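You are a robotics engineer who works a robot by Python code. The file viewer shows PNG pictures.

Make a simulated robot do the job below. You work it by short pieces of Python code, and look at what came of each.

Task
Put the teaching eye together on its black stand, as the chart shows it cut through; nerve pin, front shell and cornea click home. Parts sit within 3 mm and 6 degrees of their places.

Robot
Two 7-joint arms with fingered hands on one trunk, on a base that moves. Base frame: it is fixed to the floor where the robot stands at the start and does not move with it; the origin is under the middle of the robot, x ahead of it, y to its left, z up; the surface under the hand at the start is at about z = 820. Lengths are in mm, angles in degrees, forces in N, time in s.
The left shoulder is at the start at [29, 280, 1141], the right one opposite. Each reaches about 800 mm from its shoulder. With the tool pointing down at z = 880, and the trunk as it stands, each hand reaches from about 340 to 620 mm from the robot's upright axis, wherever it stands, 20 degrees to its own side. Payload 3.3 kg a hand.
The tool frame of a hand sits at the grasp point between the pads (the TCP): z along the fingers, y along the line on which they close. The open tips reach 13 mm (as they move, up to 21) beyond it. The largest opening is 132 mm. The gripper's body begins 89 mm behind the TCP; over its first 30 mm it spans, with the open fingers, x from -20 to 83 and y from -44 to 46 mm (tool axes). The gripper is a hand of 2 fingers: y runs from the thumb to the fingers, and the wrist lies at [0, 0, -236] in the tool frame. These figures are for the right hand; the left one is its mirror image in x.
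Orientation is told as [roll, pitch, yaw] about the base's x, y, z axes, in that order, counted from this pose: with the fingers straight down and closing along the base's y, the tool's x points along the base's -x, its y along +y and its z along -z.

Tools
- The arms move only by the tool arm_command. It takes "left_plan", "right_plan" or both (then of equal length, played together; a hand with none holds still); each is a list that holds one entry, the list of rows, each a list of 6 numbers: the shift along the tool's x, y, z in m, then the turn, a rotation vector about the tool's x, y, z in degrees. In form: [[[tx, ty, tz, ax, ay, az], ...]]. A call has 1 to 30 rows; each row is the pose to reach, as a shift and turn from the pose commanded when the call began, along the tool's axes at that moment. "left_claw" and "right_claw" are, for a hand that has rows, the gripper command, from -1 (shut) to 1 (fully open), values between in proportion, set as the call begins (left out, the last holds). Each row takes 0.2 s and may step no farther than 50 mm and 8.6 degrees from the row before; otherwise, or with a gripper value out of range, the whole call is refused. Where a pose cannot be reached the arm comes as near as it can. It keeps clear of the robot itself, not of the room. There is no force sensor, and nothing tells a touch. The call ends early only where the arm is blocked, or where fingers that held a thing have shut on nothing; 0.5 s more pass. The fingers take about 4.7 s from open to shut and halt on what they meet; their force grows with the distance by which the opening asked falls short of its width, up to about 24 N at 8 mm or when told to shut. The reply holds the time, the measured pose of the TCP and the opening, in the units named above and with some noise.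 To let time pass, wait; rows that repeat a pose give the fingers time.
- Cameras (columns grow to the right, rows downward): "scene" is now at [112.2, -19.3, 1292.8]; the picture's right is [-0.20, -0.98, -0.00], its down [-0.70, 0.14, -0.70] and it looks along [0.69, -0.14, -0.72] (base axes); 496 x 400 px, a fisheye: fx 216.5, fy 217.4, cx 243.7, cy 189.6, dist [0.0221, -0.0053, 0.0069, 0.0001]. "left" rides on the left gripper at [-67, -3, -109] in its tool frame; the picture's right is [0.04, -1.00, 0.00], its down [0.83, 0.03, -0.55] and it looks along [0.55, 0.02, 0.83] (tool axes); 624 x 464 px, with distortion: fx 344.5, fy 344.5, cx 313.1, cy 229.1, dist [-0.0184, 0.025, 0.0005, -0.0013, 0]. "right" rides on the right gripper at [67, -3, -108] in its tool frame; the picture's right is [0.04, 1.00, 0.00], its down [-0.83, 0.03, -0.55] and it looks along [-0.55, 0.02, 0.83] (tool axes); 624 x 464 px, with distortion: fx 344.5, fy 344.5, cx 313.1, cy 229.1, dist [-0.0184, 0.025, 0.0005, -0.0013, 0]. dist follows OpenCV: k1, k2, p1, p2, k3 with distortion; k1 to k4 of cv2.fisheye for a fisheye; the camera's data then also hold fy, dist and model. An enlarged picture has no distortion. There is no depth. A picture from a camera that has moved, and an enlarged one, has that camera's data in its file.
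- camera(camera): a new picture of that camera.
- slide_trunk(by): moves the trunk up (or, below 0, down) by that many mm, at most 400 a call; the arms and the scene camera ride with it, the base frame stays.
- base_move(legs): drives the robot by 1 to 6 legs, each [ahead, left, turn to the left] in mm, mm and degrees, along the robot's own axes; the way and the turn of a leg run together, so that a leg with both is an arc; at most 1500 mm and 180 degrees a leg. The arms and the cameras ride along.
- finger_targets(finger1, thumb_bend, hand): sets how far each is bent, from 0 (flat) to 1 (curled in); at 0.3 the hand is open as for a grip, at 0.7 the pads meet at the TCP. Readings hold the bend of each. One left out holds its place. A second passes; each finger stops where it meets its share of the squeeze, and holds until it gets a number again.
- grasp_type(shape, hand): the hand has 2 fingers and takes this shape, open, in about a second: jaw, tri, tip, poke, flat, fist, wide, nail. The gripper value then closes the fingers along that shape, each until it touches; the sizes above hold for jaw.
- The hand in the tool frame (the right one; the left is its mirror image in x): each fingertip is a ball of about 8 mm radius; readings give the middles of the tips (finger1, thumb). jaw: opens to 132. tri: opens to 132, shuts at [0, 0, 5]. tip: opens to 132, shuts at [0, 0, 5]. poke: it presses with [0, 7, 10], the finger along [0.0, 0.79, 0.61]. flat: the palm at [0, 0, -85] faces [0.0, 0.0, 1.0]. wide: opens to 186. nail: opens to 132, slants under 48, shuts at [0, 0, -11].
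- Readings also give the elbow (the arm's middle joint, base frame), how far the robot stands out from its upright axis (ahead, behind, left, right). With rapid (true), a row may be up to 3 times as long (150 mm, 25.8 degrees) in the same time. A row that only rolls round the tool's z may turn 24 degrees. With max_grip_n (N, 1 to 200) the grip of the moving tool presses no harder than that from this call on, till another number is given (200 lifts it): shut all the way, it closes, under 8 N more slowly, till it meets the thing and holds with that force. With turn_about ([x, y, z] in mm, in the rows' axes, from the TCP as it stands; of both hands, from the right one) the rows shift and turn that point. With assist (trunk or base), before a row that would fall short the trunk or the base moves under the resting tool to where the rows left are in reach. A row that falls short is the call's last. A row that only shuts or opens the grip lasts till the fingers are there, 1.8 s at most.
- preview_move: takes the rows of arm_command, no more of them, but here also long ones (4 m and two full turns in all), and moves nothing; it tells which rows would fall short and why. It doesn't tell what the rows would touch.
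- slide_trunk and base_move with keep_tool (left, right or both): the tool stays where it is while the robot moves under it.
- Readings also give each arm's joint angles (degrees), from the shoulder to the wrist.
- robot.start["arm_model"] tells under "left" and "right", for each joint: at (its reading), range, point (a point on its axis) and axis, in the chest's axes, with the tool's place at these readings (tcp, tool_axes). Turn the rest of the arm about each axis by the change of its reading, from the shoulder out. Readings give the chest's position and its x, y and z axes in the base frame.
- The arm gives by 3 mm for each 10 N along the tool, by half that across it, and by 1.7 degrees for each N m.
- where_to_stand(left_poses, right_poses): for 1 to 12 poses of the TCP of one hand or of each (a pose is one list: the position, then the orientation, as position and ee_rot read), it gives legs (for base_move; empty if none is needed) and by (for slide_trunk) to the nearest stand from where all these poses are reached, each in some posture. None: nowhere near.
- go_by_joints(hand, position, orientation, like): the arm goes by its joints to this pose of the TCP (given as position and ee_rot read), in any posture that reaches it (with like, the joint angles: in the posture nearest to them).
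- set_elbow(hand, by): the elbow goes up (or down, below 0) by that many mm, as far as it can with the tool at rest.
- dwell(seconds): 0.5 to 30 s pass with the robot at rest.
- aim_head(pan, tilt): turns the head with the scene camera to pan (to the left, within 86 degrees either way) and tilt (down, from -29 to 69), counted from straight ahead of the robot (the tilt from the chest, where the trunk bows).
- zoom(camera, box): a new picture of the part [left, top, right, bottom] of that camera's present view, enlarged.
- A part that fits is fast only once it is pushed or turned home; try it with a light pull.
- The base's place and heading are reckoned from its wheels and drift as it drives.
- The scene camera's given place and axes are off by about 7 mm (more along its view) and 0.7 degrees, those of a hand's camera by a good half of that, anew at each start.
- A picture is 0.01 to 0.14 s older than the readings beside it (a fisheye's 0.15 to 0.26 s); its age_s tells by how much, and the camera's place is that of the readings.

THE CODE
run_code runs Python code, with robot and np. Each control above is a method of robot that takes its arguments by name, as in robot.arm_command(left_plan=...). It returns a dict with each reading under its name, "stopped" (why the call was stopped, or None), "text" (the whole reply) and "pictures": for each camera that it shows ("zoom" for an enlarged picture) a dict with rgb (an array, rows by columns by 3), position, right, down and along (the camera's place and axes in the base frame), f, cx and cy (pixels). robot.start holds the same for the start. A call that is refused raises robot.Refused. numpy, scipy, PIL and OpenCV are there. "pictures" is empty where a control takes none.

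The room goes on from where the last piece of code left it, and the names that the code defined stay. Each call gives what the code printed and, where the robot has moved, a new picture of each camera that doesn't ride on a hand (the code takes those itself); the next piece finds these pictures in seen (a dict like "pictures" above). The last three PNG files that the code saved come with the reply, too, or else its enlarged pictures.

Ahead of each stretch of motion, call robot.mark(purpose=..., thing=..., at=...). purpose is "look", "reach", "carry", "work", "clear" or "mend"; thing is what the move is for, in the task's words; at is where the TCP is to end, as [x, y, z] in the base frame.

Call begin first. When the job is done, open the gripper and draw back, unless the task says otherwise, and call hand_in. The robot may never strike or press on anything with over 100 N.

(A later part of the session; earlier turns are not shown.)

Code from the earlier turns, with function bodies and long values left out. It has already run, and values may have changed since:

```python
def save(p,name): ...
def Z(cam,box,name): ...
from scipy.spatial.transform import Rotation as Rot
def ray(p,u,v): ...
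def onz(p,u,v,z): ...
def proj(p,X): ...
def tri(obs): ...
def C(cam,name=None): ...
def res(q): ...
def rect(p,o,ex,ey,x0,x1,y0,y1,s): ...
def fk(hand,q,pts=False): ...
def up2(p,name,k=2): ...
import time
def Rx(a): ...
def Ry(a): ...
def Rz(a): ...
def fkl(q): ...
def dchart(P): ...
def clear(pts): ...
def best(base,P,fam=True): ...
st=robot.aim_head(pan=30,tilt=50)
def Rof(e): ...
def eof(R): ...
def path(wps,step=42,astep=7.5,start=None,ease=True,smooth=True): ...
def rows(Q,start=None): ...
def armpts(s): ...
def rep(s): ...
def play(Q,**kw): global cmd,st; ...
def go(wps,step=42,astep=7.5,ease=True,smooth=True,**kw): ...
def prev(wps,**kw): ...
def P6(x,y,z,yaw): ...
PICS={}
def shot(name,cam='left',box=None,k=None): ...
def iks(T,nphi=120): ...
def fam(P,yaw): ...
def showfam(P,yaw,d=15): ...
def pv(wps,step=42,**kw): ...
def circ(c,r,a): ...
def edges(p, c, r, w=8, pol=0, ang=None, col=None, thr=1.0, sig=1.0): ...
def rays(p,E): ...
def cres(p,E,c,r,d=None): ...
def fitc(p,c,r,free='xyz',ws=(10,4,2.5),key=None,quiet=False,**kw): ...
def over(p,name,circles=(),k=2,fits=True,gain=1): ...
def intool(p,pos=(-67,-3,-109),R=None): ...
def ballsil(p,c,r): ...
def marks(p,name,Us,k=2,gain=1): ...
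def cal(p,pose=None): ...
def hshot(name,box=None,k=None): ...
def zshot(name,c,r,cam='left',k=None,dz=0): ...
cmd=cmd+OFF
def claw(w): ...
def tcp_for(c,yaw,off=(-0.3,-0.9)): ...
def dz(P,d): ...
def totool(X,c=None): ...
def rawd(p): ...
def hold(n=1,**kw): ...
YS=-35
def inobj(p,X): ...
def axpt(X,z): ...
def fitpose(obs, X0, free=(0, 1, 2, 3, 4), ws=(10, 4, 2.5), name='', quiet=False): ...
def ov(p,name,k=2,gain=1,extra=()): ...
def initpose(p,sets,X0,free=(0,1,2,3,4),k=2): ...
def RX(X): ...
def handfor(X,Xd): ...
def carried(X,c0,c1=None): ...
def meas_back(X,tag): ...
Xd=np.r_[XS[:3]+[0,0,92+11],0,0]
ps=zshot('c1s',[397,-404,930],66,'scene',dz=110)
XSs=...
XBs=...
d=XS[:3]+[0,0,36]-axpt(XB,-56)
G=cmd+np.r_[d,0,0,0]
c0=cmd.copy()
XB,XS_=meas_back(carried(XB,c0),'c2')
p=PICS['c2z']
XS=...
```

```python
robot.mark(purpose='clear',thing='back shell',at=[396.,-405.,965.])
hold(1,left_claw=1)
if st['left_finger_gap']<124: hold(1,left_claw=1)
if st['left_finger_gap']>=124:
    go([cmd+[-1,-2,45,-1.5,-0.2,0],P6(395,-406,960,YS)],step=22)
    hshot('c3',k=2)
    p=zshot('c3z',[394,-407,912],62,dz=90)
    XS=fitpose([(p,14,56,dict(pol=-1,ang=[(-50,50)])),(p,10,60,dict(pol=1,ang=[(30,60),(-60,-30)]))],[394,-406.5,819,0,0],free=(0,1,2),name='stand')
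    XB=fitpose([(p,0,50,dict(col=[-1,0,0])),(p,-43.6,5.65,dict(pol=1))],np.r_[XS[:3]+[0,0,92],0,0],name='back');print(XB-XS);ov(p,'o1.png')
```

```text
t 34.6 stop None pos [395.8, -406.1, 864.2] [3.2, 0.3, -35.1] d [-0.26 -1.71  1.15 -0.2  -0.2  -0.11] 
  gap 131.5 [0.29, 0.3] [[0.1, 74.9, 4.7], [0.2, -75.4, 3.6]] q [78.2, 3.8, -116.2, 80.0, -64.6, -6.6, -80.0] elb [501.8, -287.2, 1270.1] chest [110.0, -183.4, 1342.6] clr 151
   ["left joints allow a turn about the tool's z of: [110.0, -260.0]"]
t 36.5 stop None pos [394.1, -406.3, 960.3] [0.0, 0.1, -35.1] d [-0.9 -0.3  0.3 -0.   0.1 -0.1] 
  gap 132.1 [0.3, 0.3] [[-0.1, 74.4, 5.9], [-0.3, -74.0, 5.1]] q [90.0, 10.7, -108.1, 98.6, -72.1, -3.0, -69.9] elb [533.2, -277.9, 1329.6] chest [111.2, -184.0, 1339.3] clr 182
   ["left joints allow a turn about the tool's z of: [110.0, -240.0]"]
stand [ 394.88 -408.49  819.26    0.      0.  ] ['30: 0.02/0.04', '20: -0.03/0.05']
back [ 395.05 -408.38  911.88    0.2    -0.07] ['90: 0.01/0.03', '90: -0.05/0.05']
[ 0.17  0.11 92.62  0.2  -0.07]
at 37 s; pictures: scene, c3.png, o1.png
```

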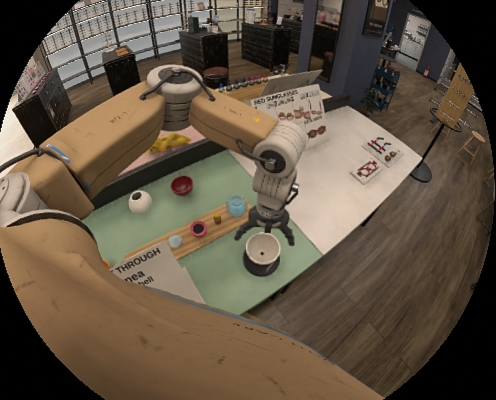

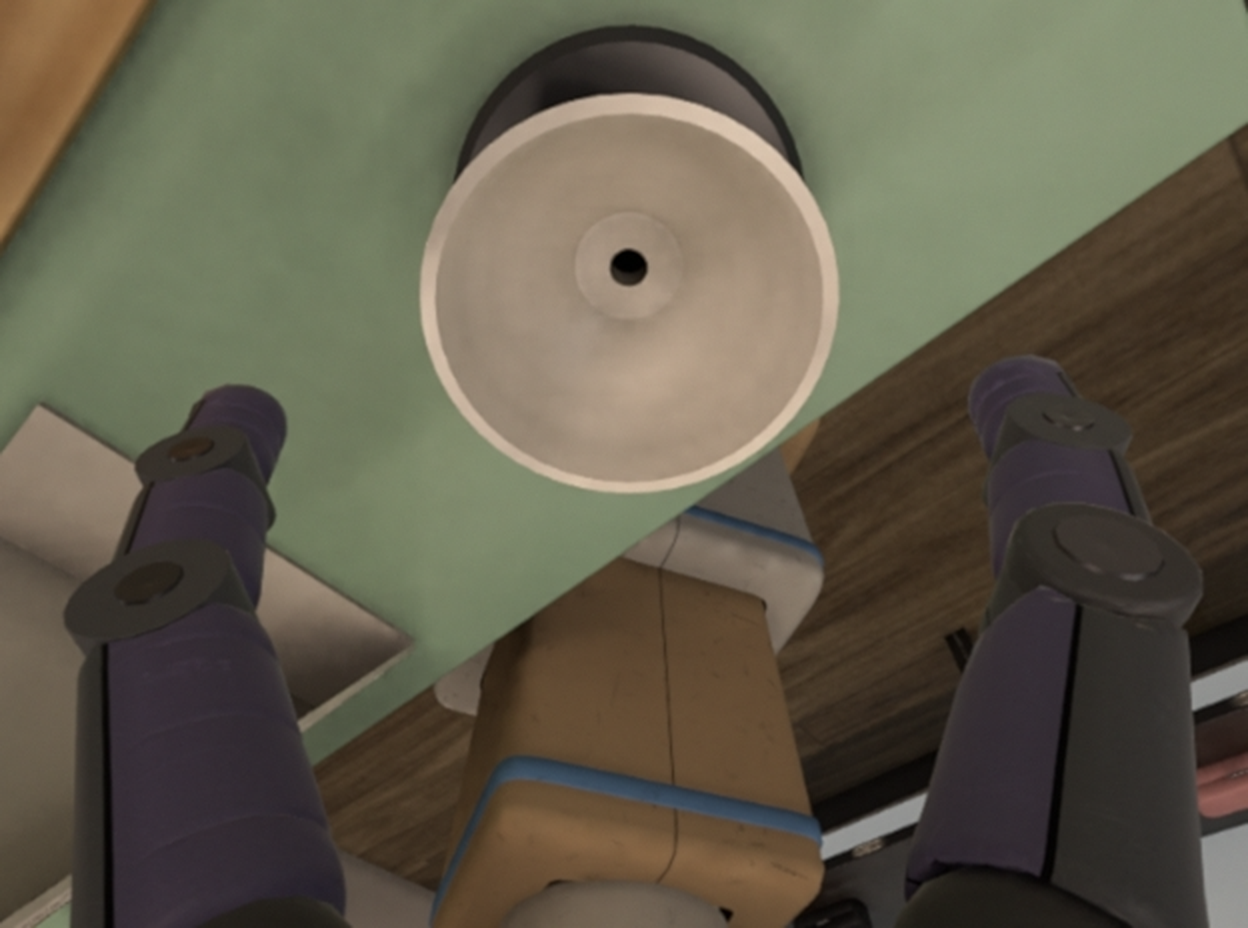

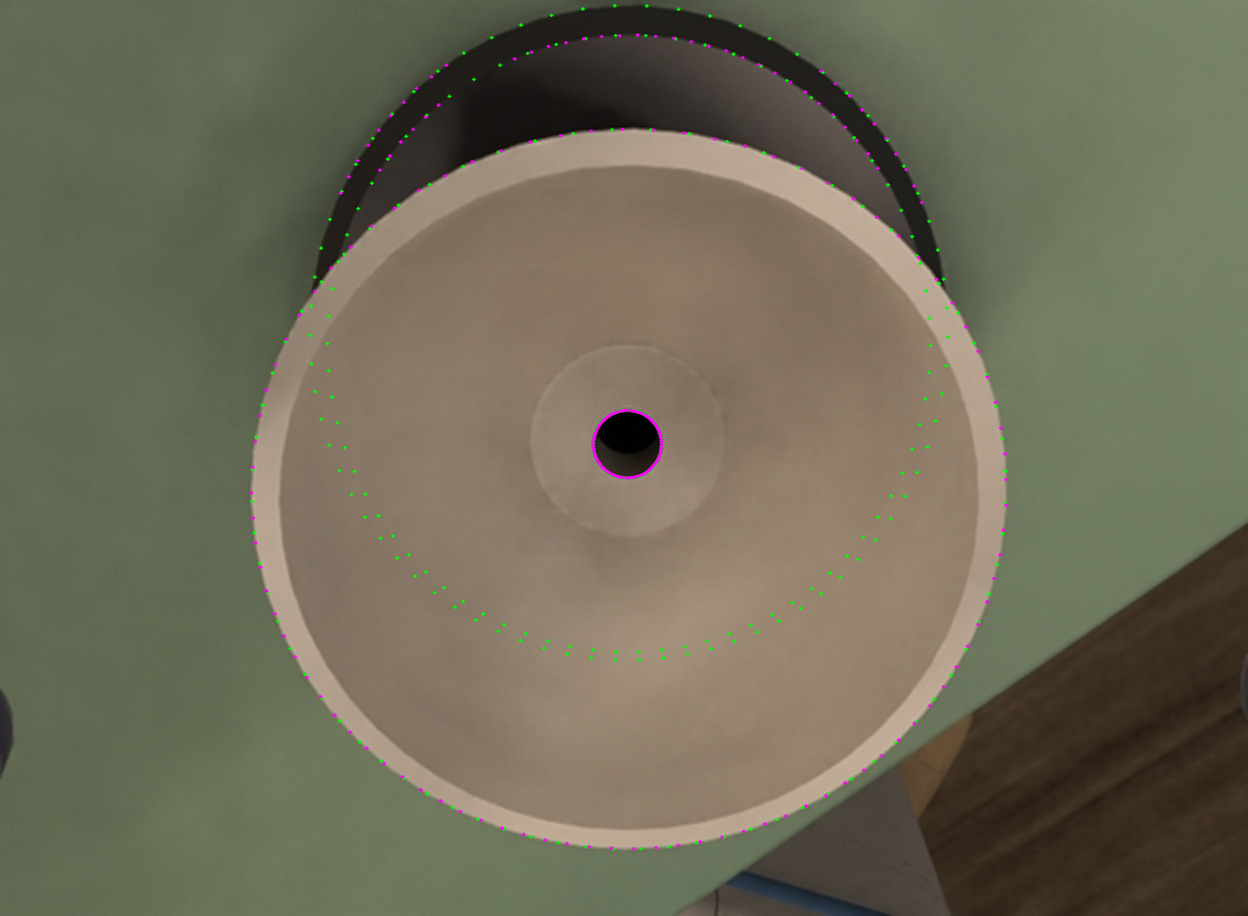

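```python
XS0=XS.copy();XB0=XB.copy()
W1=[P6(620,-325,958,-24),P6(785,-267,908,-15)]
print(pv(W1+[P6(790,-267,870,-15)]))
robot.mark(purpose='reach',thing='choroid',at=[785.,-267.,872.])
go(W1,left_claw=claw(112))
b=hshot('d0',k=2)
```

```text
ok
t 39.4 stop None pos [786.5, -266.1, 905.4] [-0.3, 0.6, -14.8] d [ 1.5  0.9 -2.6 -0.3  0.6  0.2] 
  gap 111.9 [0.36, 0.36] [[0.2, 64.2, 5.2], [-0.1, -64.9, 4.6]] q [82.5, 39.7, -126.6, 39.1, -56.3, 27.0, -127.8] elb [623.1, -156.5, 1294.1] chest [111.3, -182.4, 1343.2] clr 178
   ["left joints allow a turn about the tool's z of: [60.0, -320.0]"]
at 39 s; pictures: scene, d0.png
```

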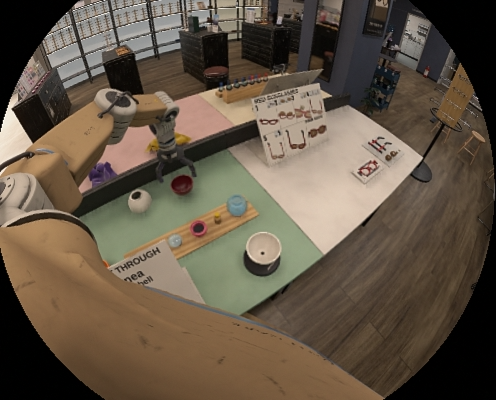

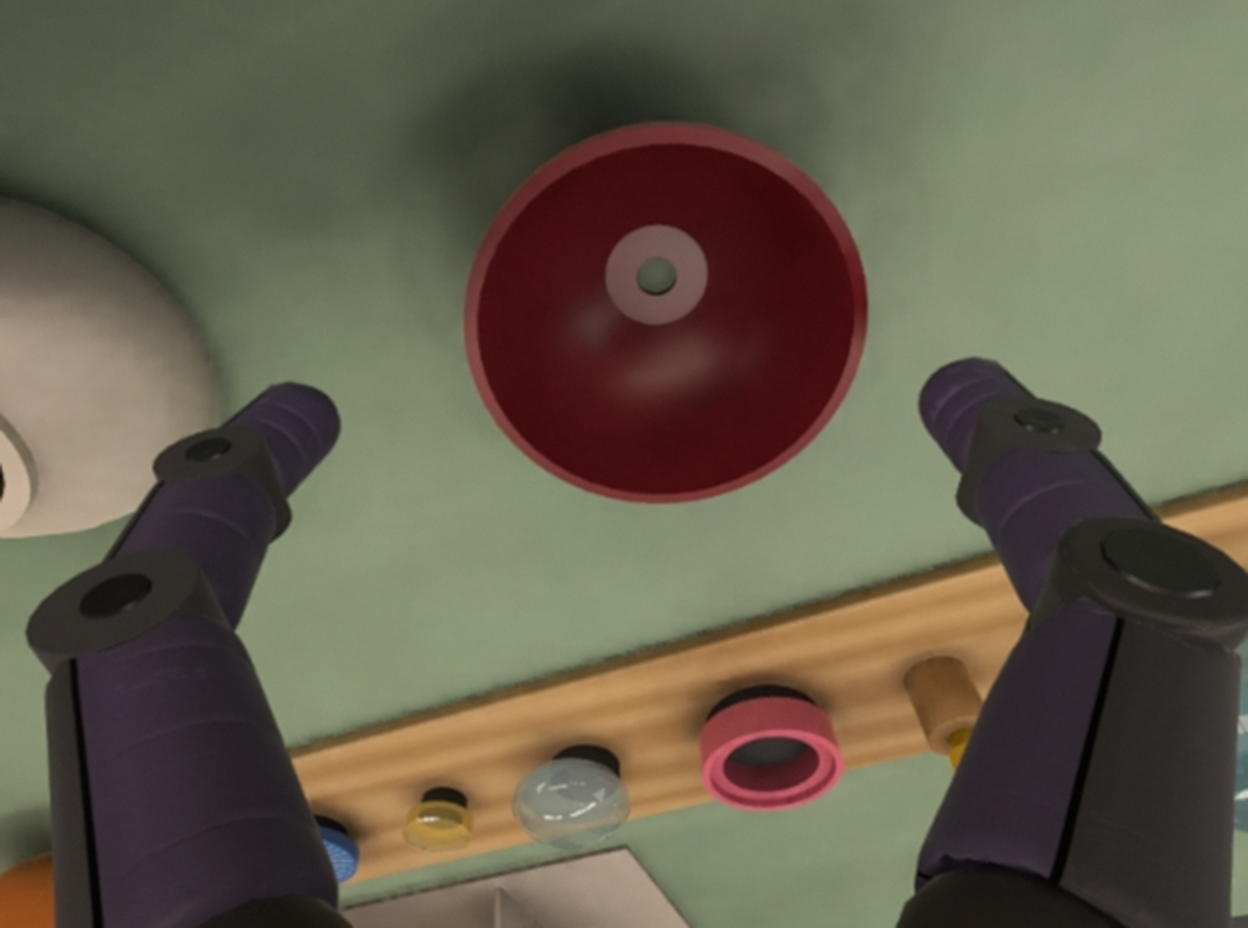

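```python
h=onz(b,657/2,275/2,825)
p=zshot('d0z',[h[0],h[1],872],54)
def chor_obs(p,ang=None): return [(p,0,45.6,dict(col=[-0.3,1,0],ang=ang)),(p,0,42.6,dict(pol=1,ang=ang,wmax=5)),(p,-46.6,5.65,dict(col=[0.7,-1,0],wmax=5))]
XC=fitpose(chor_obs(p)[:2],[h[0],h[1],872,0,0],free=(0,1,2),name='chor')
XC=fitpose(chor_obs(p),XC,name='chor',ws=(3,2));ov(p,'o1.png');print(totool(XC))
hshot('d0a',box=[190,355,330,440],k=2);hshot('d0b',box=[340,315,500,415],k=2);
```

```text
chor [ 783.53 -276.95  871.      0.      0.  ] ['90: 0.03/0.07', '90: -0.04/0.07']
chor [ 783.37 -277.02  871.07    0.32   -0.43] ['85: 0.03/0.04', '90: -0.03/0.04', '50: -0.09/0.09']
[ -1.02 -10.1   36.93]
at 39 s; pictures: o1.png, d0a.png, d0b.png
```

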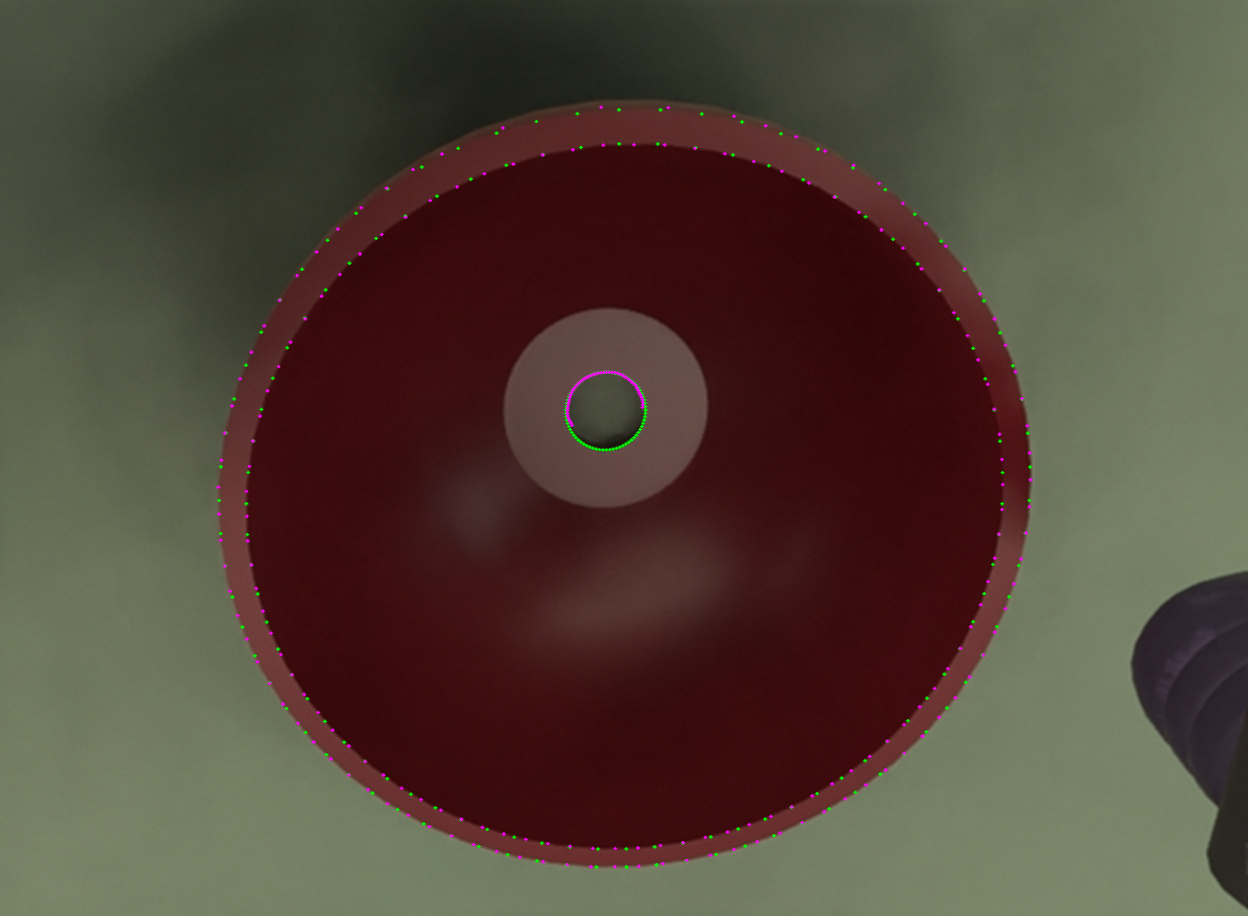

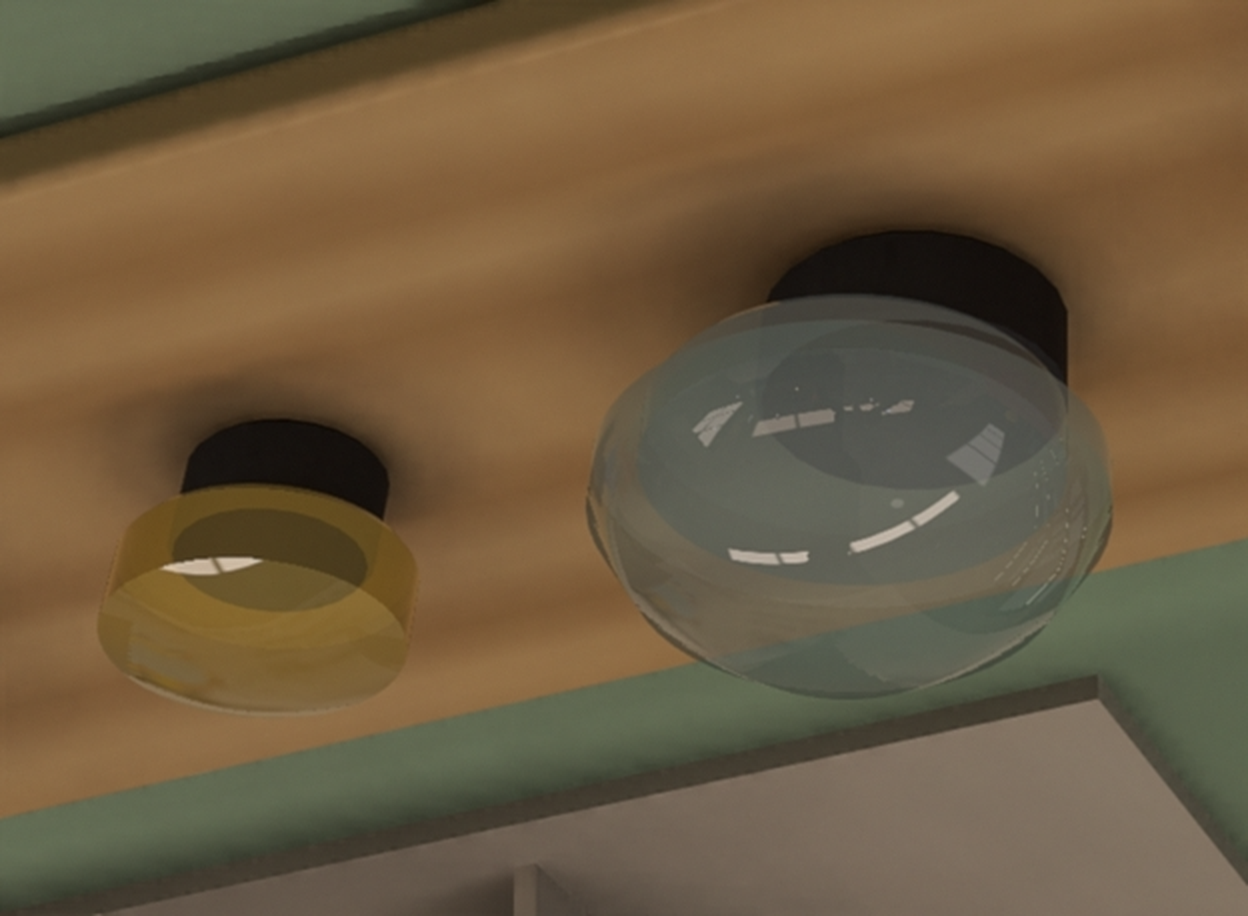

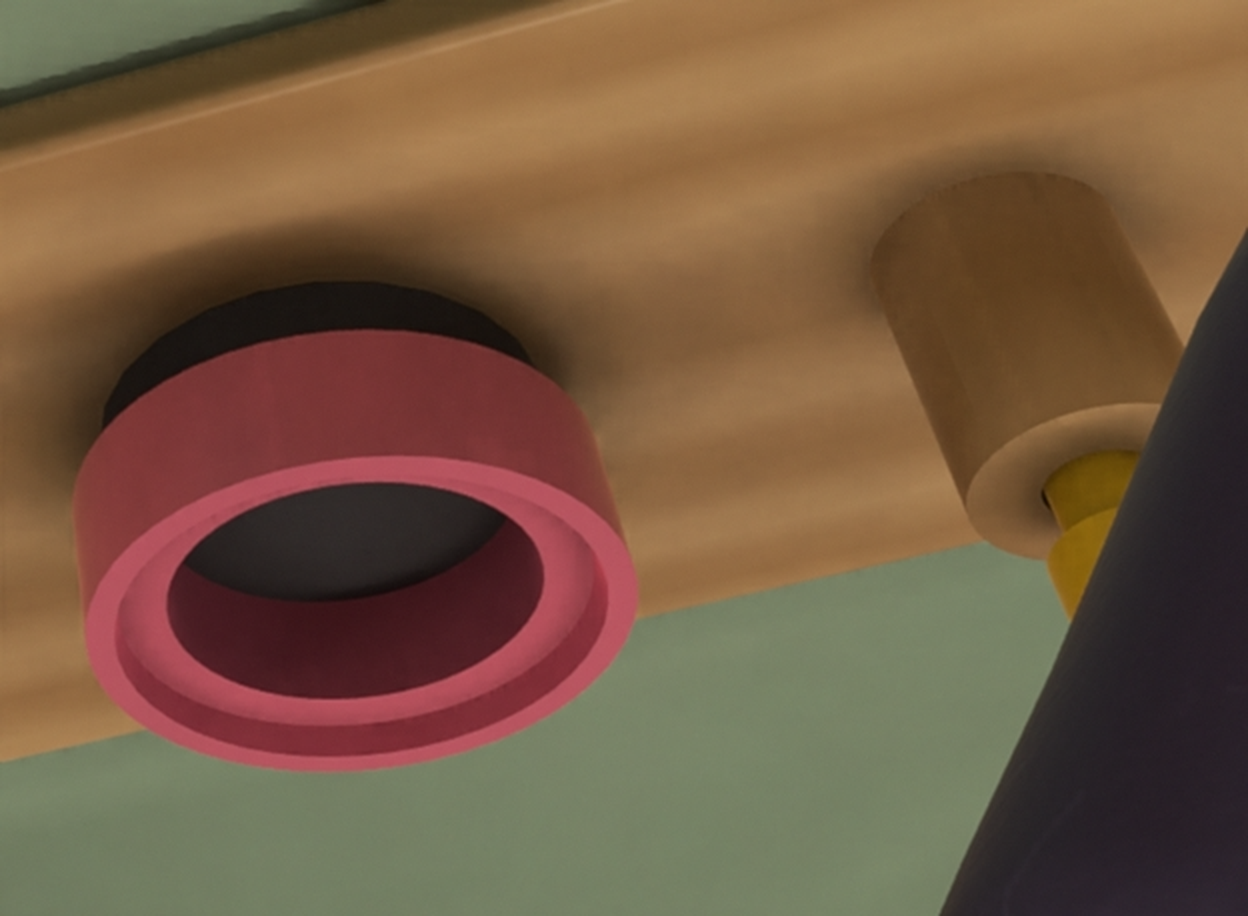

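```python
def chor_obs(p,ang=None): return [(p,0,45.6,dict(col=[-0.3,1,0],ang=[(30,75),(105,255),(285,330)])),(p,0,42.6,dict(pol=1,ang=ang,wmax=5)),(p,-46.6,RF,dict(col=[0,-1,0],wmax=5))]
RF=fitc(PICS['d0z'],axpt(XC,-46.6),14.4,'xyr',col=[0,-1,0],key='floor')[3]
G=tcp_for([XC[0],XC[1],XC[2]+2],-15,off=(-0.1,-0.7))
print(pv([dz(G,20),G]))
go([dz(G,22),G],step=9)
p=zshot('d1z',XC[:3],56);XC=fitpose(chor_obs(p),XC,name='chor');print(totool(XC))
```

```text
d0z floor [ 783.66 -276.72  824.47   14.44] n 90/90 rms 0.02
ok
t 41.8 stop None pos [783.8, -277.3, 873.2] [-0.1, 0.2, -14.9] d [ 0.34 -0.98  0.13 -0.1   0.2   0.1 ] 
  gap 111.9 [0.36, 0.36] [[0.2, 64.2, 5.2], [-0.1, -64.9, 4.6]] q [75.6, 32.9, -130.4, 27.8, -50.6, 33.5, -125.5] elb [604.6, -176.0, 1261.7] chest [111.2, -182.3, 1343.2] clr 156
   ["left joints allow a turn about the tool's z of: [60.0, -300.0]"]
chor [ 784.72 -276.18  869.22    0.48   -0.03] ['79: 0.02/0.05', '90: -0.00/0.04', '90: 0.04/0.04']
[-1.18  0.46  3.86]
at 42 s; pictures: scene, 154_zoom.png
```

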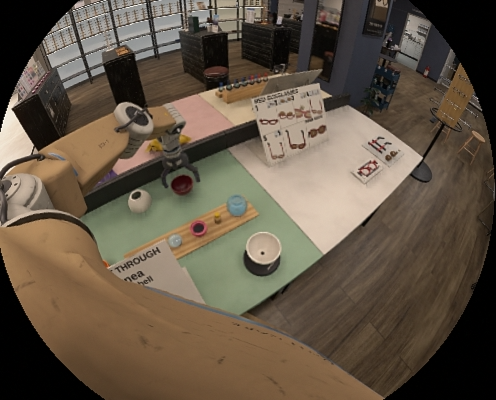

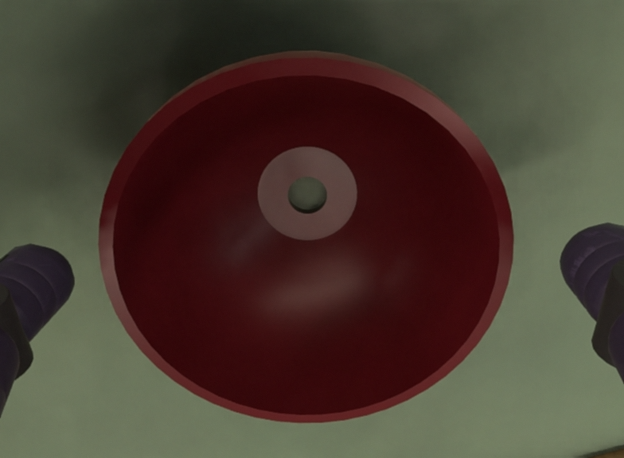

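```python
G=tcp_for([XC[0],XC[1],XC[2]+2],-15,off=(-0.2,-0.8))
go([G],step=3)
hold(1,left_claw=-1,max_grip_n=5)
p=zshot('d2z',XC[:3],60);XC=fitpose(chor_obs(p),XC,name='chor');print(totool(XC));ov(p,'o1.png')
```

```text
t 42.2 stop None pos [785.5, -276.8, 870.6] [-0.1, 0.3, -15.0] d [ 0.77 -1.44 -0.62 -0.1   0.3   0.  ] 
  gap 111.9 [0.36, 0.36] [[0.2, 64.2, 5.2], [-0.1, -64.9, 4.6]] q [74.9, 32.2, -131.7, 26.2, -49.7, 35.1, -125.2] elb [604.2, -179.4, 1255.1] chest [111.2, -182.5, 1343.2] clr 153
   ["left joints allow a turn about the tool's z of: [60.0, -300.0]"]
t 44.7 stop None pos [785.7, -276.7, 870.4] [-0.1, 0.3, -14.9] d [ 0.97 -1.34 -0.82 -0.1   0.3   0.1 ] 
  gap 79.4 [0.49, 0.43] [[0.5, 43.4, 4.8], [-0.2, -58.8, 3.9]] q [74.9, 32.2, -131.6, 26.2, -49.7, 35.0, -125.2] elb [604.2, -179.4, 1255.1] chest [111.3, -182.5, 1343.2] clr 153
   ["left joints allow a turn about the tool's z of: [60.0, -300.0]"]
chor [ 784.85 -276.1   870.01   -6.8     1.37] ['18: -0.01/0.23', '18: 0.22/0.30', '16: 0.00/0.02']
[-0.31 -0.69  1.2 ]
at 45 s; pictures: scene, o1.png
```

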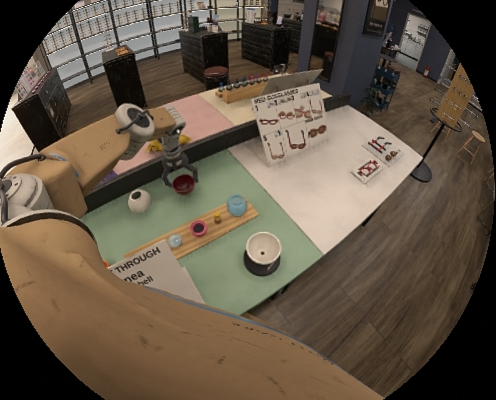

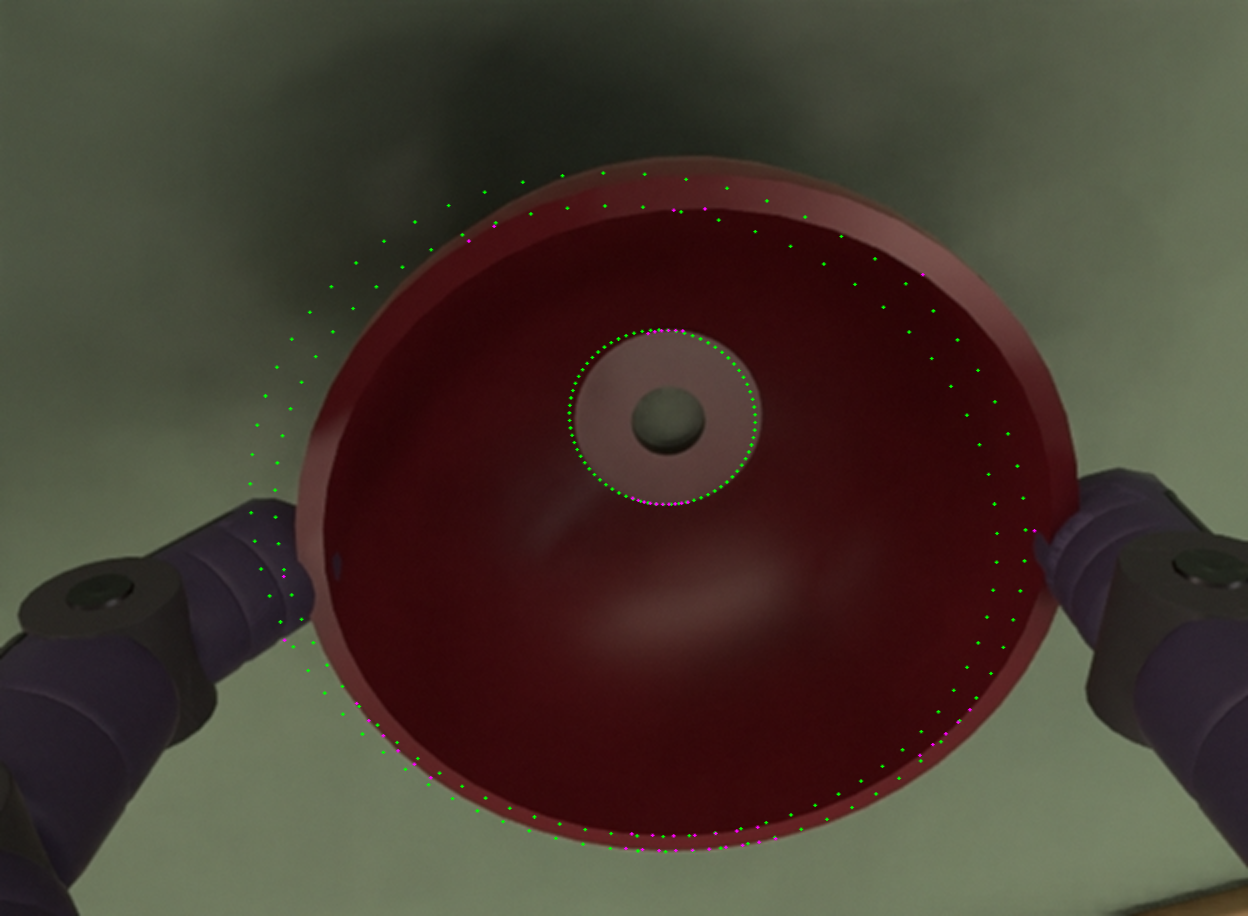

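```python
def inhand(t,rx=0,ry=0): return np.r_[cmd[:3]+Rof(cmd[3:])@np.array(t,float),rx,ry]
XC=inhand([-0.3,-7,1.5])
for i in range(3):
    p=hshot('d3z',box=[140,50,500,320]);XC=fitpose(chor_obs(p),XC,name='chor',ws=(14,5,2.5));print(totool(XC))
    time.sleep(0.5)
ov(p,'o1.png')
```

```text
chor [ 782.49 -283.2   870.21    0.72   -1.07] ['76: 0.02/0.06', '88: -0.00/0.04', '90: 0.03/0.04']
[ 0.14 -8.16  1.  ]
chor [ 782.49 -283.2   870.21    0.72   -1.08] ['76: 0.02/0.06', '88: -0.00/0.04', '90: 0.03/0.04']
[ 0.14 -8.16  1.  ]
chor [ 782.49 -283.2   870.21    0.72   -1.07] ['76: 0.02/0.06', '88: 0.00/0.04', '90: 0.03/0.04']
[ 0.14 -8.16  1.01]
at 45 s; pictures: o1.png
```

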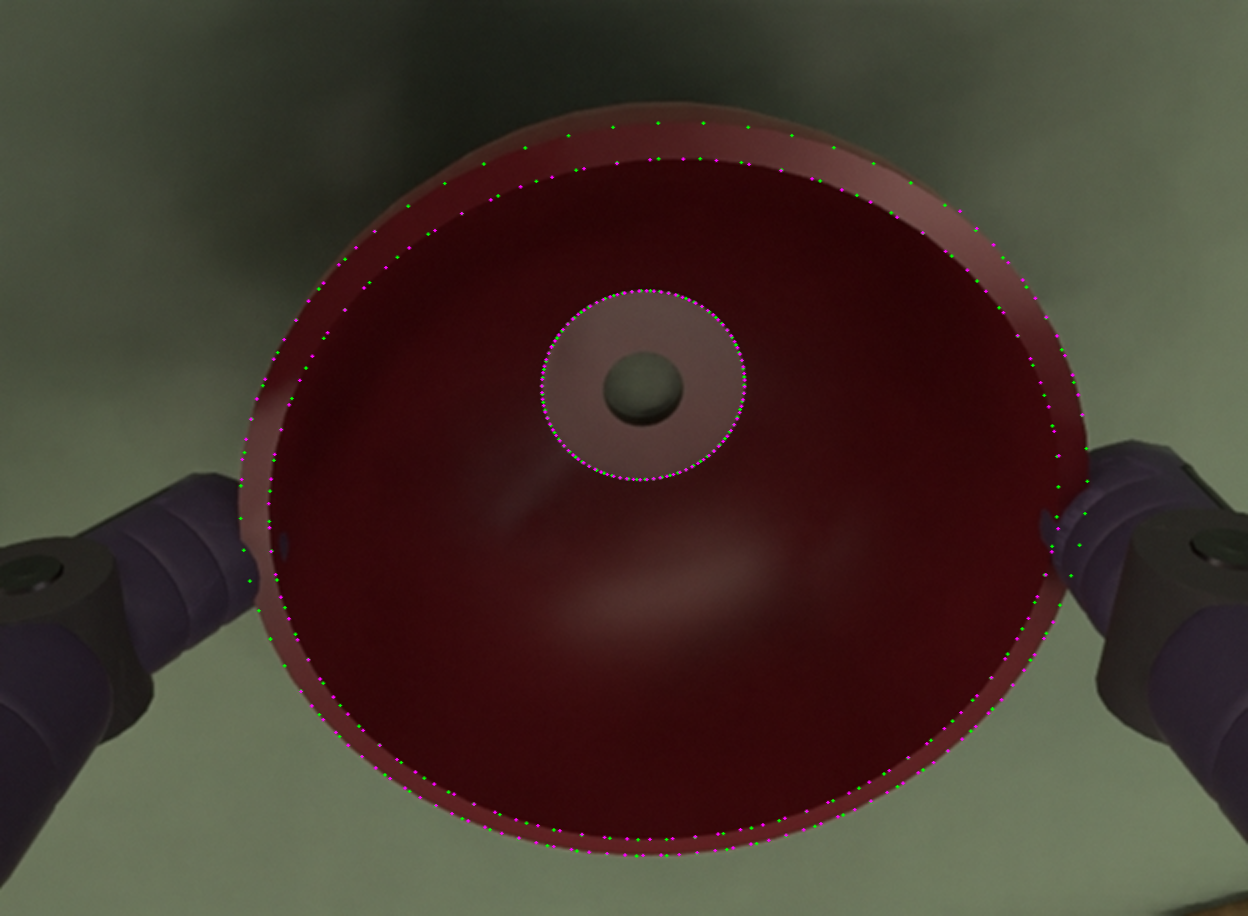

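```python
robot.mark(purpose='carry',thing='choroid',at=[399.,-402.,923.])
c0=cmd.copy();go([cmd+[-4,0,25,0,0,0]],step=8)
p=hshot('d4z',box=[140,50,500,320]);XC=fitpose(chor_obs(p),carried(XC,c0),name='chor',ws=(14,5,2.5));t=totool(XC);print(t)
if abs(t[2]-1)<1.2 and abs(t[0])<2:
    G=tcp_for([XB0[0],XB0[1],XB0[2]+t[2]+49.6+12],YS,off=t[:2])
    c0=cmd.copy();go([P6(750,-283,945,-16),P6(620,-322,980,-23),G],step=30)
    p=hshot('d5z',box=[140,0,500,320]);XC=fitpose(chor_obs(p),carried(XC,c0),name='chor',ws=(14,5,2.5));t=totool(XC);print(t)
ov(p,'o1.png')
```

```text
t 46.2 stop None pos [780.8, -274.1, 895.8] [-0.1, 0.2, -14.9] d [ 0.07  1.26 -0.42 -0.1   0.2   0.1 ] 
  gap 78.7 [0.49, 0.43] [[0.5, 43.4, 4.8], [-0.2, -58.8, 3.9]] q [80.9, 38.3, -125.6, 38.3, -55.6, 26.1, -126.8] elb [621.6, -158.9, 1287.3] chest [111.3, -182.4, 1343.2] clr 174
   ["left joints allow a turn about the tool's z of: [60.0, -320.0]"]
chor [ 778.5  -283.19  895.22    0.75   -0.99] ['76: 0.01/0.05', '88: -0.00/0.05', '90: 0.04/0.04']
[ 0.13 -8.15  1.  ]
t 50.5 stop None pos [400.4, -403.3, 975.7] [0.1, 0.1, -35.0] d [ 0.57 -1.51  1.22  0.1   0.1   0.  ] 
  gap 78.6 [0.49, 0.43] [[0.5, 43.4, 4.8], [-0.2, -58.8, 3.9]] q [93.6, 11.8, -109.6, 101.6, -70.8, -0.7, -68.4] elb [540.9, -269.8, 1349.1] chest [110.6, -184.3, 1341.1] clr 181
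   ["left joints allow a turn about the tool's z of: [110.0, -240.0]"]
chor [ 395.03 -408.4   973.45    0.25   -1.39] ['78: 0.02/0.04', '90: -0.01/0.04', '82: 0.02/0.03']
[ 0.13 -8.16  1.03]
at 51 s; pictures: scene, o1.png
```

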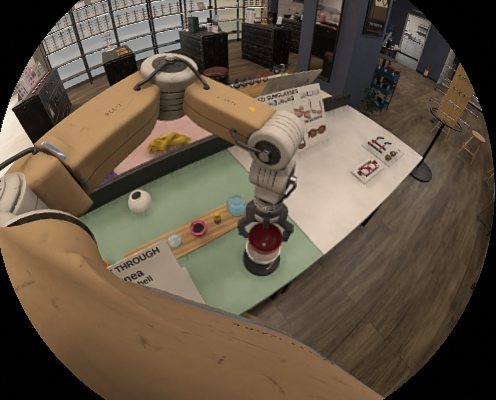

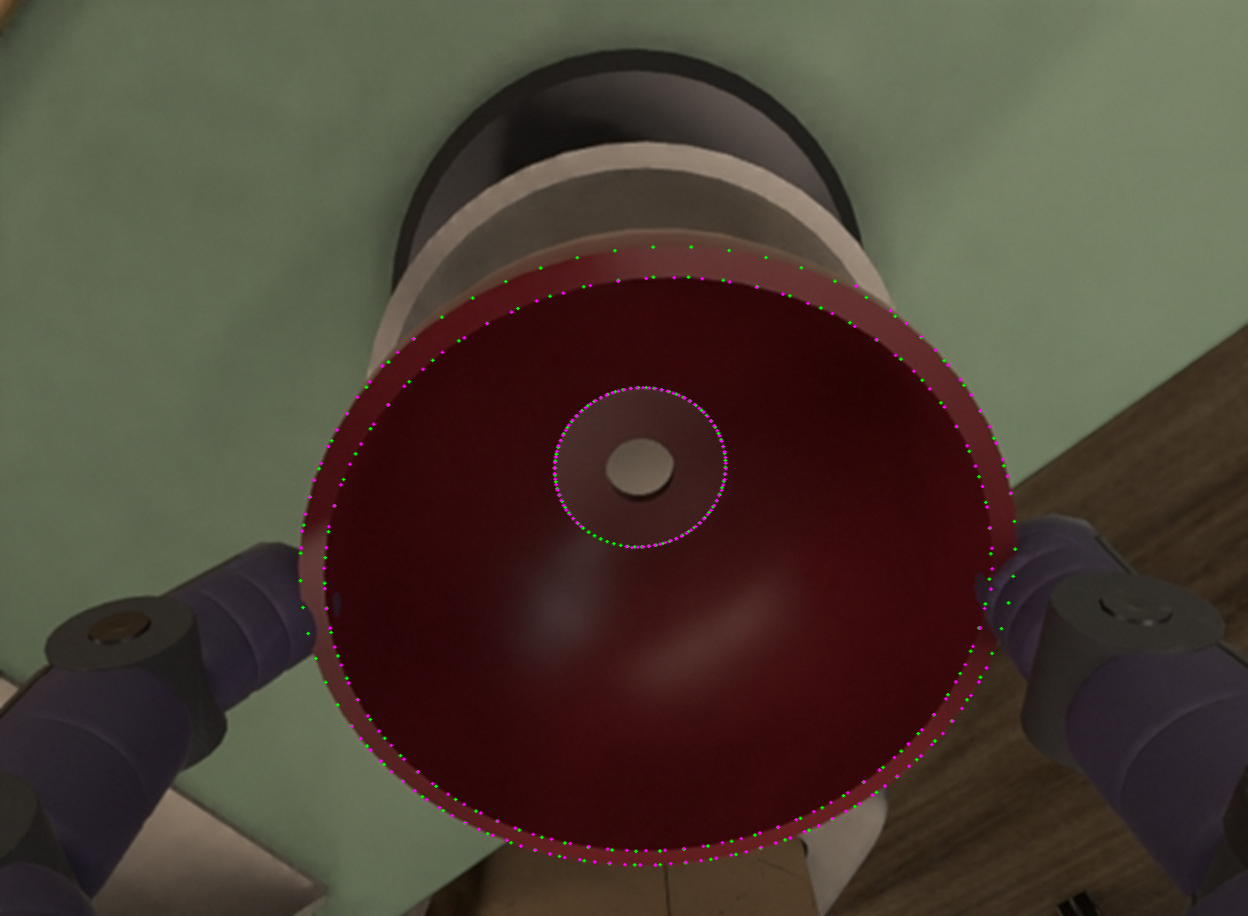

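```python
def back_obs(p,a=50): return [(p,0,50,dict(pol=-1,ang=[(-a,a)])),(p,-78.4,56,dict(pol=-1,ang=[(-50,50)],wmax=6)),(p,-82.4,60,dict(pol=1,ang=[(30,58),(-58,-30)]))]
XB=fitpose(back_obs(p,55),np.r_[XB0[:3],0,0],free=(0,1,2),name='back')
G=handfor(XC,np.r_[XB[:3]+[0,0,6+18],0,0]);c0=cmd.copy();go([dz(G,15),G],step=11)
p=hshot('d6z',box=[140,0,500,320]);XC=fitpose(chor_obs(p)[1:],carried(XC,c0),name='chor');XB=fitpose(back_obs(p,50),XB,free=(0,1,2),name='back');print(XC-XB)
if np.linalg.norm((XC-XB)[:2])<2.5:
    G=handfor(XC,np.r_[XB[:3]+[0,0,6+6.5],XC[3:]]);c0=cmd.copy();go([dz(G,6),G],step=4)
    p=hshot('d7z',box=[140,0,500,320]);XC=fitpose(chor_obs(p)[1:],carried(XC,c0),name='chor');XB=fitpose(back_obs(p,70),XB,free=(0,1,2),name='back');print(XC-XB)
ov(p,'o1.png')
```

```text
back [ 394.21 -406.85  908.5     0.      0.  ] ['37: 0.06/0.06', '31: -0.05/0.08', '20: -0.05/0.06']
t 52.6 stop None pos [399.3, -401.8, 934.1] [-0.9, 0.9, -35.0] d [ 0.27 -1.57  0.71  0.1  -0.1   0.01] 
  gap 78.6 [0.49, 0.43] [[0.5, 43.4, 4.8], [-0.2, -58.8, 3.9]] q [87.9, 11.7, -112.4, 97.4, -66.4, -4.7, -72.5] elb [537.0, -270.9, 1319.5] chest [110.5, -184.3, 1341.1] clr 175
   ["left joints allow a turn about the tool's z of: [110.0, -250.0]"]
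chor [ 394.19 -406.82  932.49   -0.03   -0.03] ['89: 0.01/0.04', '83: 0.01/0.03']
back [ 394.55 -406.87  909.07    0.      0.  ] ['34: 0.07/0.07', '27: -0.11/0.12', '20: -0.05/0.08']
[-0.36  0.05 23.42 -0.03 -0.03]
t 53.7 stop None pos [400.5, -401.1, 923.6] [-0.9, 0.9, -35.0] d [ 1.11 -0.81  1.13  0.1  -0.1   0.01] 
  gap 78.7 [0.48, 0.43] [[0.3, 44.2, 4.8], [-0.2, -58.8, 3.9]] q [86.6, 11.5, -113.1, 96.1, -65.5, -5.5, -73.5] elb [540.9, -270.8, 1311.0] chest [110.5, -184.1, 1341.2] clr 174
   ["left joints allow a turn about the tool's z of: [110.0, -250.0]"]
chor [ 394.65 -406.76  921.61    0.12    0.14] ['90: 0.00/0.04', '83: 0.02/0.03']
back [ 394.09 -407.35  909.53    0.      0.  ] ['8: 0.00/0.23', '25: 0.03/0.05', '20: -0.04/0.04']
[ 0.56  0.59 12.08  0.12  0.14]
at 54 s; pictures: scene, o1.png
```

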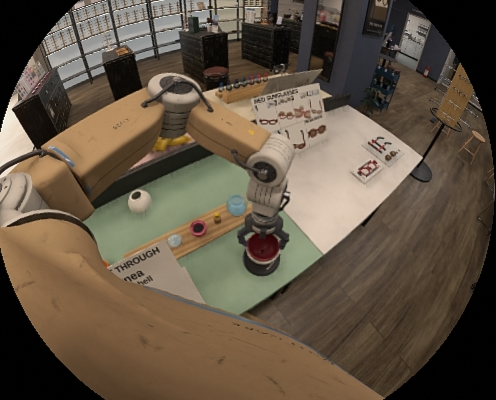

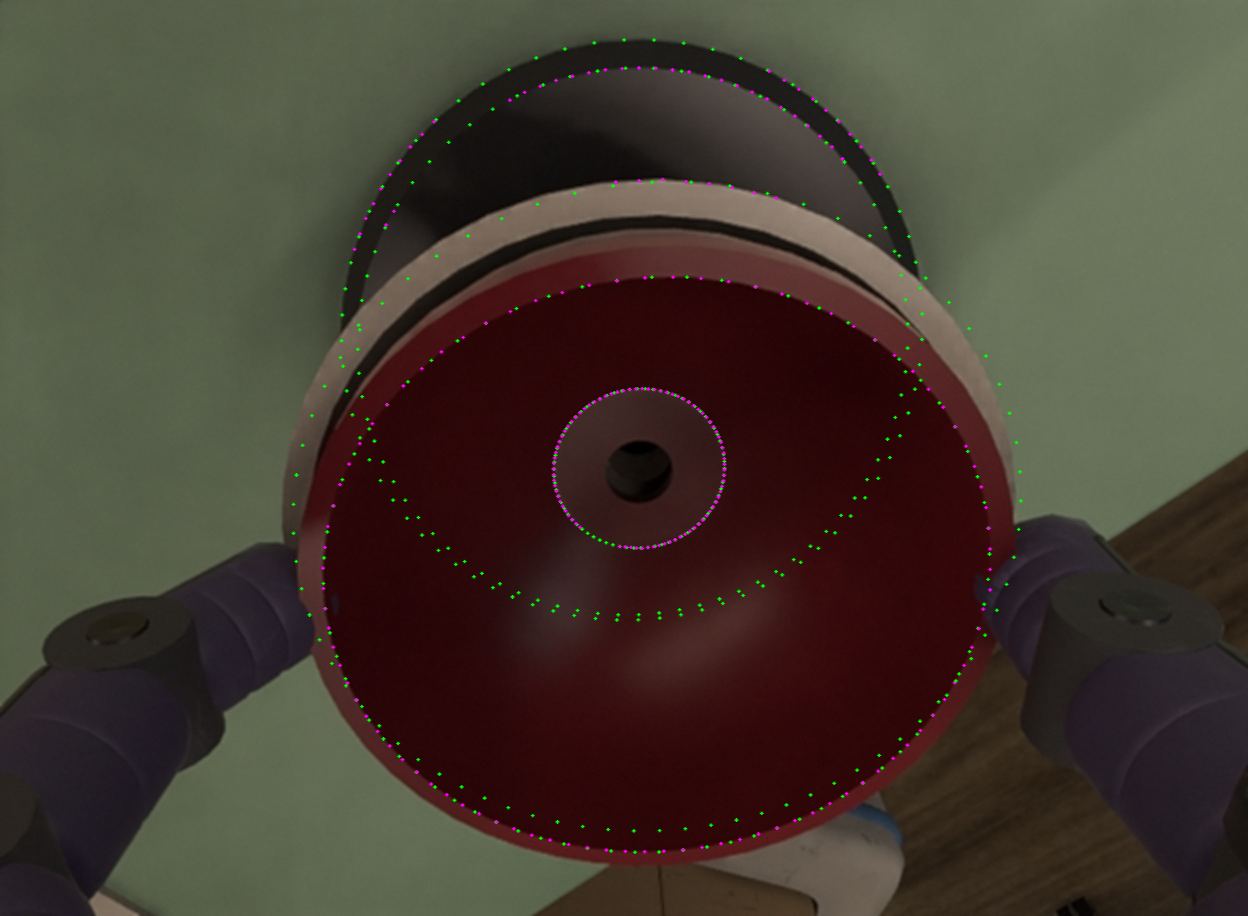

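```python
robot.mark(purpose='clear',thing='choroid',at=[397.,-404.,965.])
c=cmd.copy()
Q=[dz(c,1.5),dz(c,2),dz(c,2.5),dz(c,3),dz(c,4),dz(c,8)]+list(path([P6(397,-404,962,YS)],step=18,start=dz(c,8)))
play(np.array(Q),left_claw=claw(112))
p=zshot('d8z',[394,-407,915],62,dz=90)
XS=fitpose([(p,14,56,dict(pol=-1,ang=[(-50,50)])),(p,10,60,dict(pol=1,ang=[(30,60),(-60,-30)]))],XS0,free=(0,1,2),name='stand')
XB=fitpose([(p,0,50,dict(col=[-1,0,0],ang=[(-110,110)]))],np.r_[XS[:3]+[0,0,92.4],0,0],free=(0,1,2),name='back');print(XB-XS)
XC=fitpose(chor_obs(p)[1:],XB+[0,0,6,0,0],name='chor',ws=(14,5,2.5));print(XC-XB,axpt(XC,-46.6)-XS[:3]);ov(p,'o1.png')
```

```text
t 55.7 stop None pos [397.3, -404.1, 962.6] [-0.4, 0.1, -35.0] d [ 0.3 -0.1  0.6 -0.4  0.1  0. ] 
  gap 112.8 [0.36, 0.36] [[-0.4, 63.9, 5.4], [-0.3, -65.0, 5.5]] q [91.4, 11.3, -110.0, 100.0, -69.9, -2.4, -69.4] elb [539.2, -271.9, 1340.5] chest [110.3, -184.2, 1341.1] clr 180
   ["left joints allow a turn about the tool's z of: [110.0, -240.0]"]
stand [ 395.33 -406.61  818.02    0.      0.  ] ['31: 0.03/0.05', '20: -0.05/0.05']
back [ 394.86 -407.27  910.77    0.      0.  ] ['74: 0.00/0.06']
[-0.47 -0.66 92.75  0.    0.  ]
chor [ 395.8  -408.6   916.7     0.59   -0.36] ['90: -0.01/0.03', '90: 0.03/0.03']
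[ 0.94 -1.33  5.92  0.59 -0.36] [ 0.76 -1.5  52.08]
at 56 s; pictures: scene, o1.png
```

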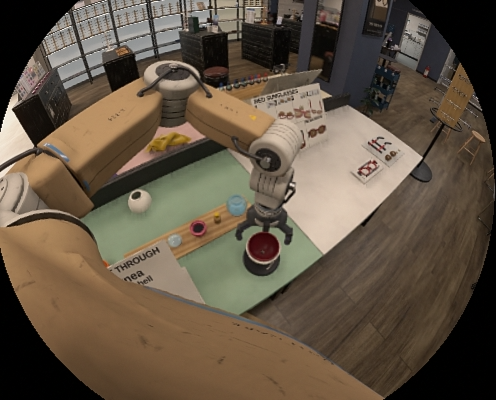

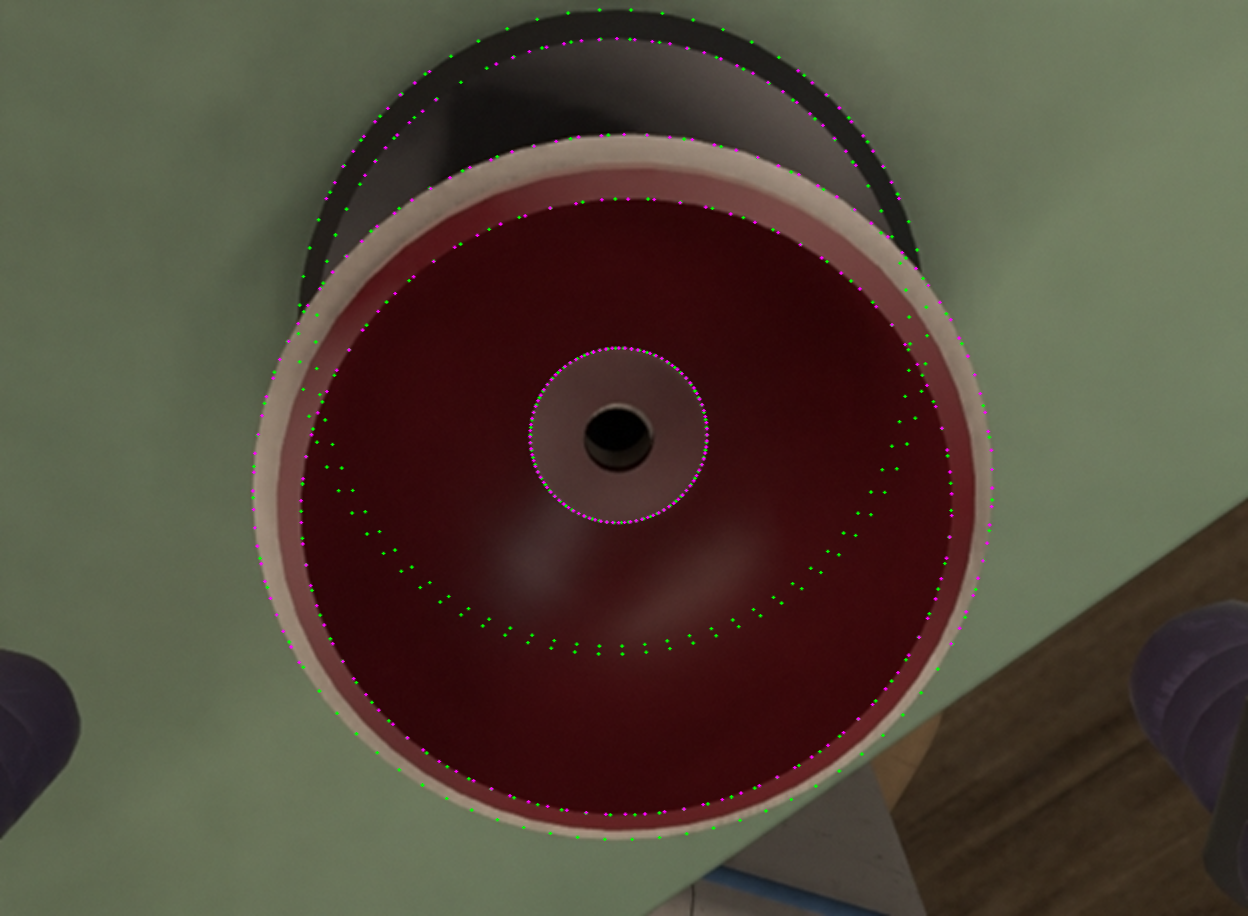

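```python
XB=fitpose([(p,0,50,dict(col=[-1,0,0]))],XB,name='back');print(XC-XB)
p=zshot('d9z',axpt(XC,-46.6),17)
over(p,'o1.png',gain=2)
```

```text
back [ 394.79 -407.38  910.79    0.52   -0.47] ['90: 0.00/0.02']
[ 1.01 -1.22  5.9   0.08  0.12]
at 56 s; pictures: o1.png
```

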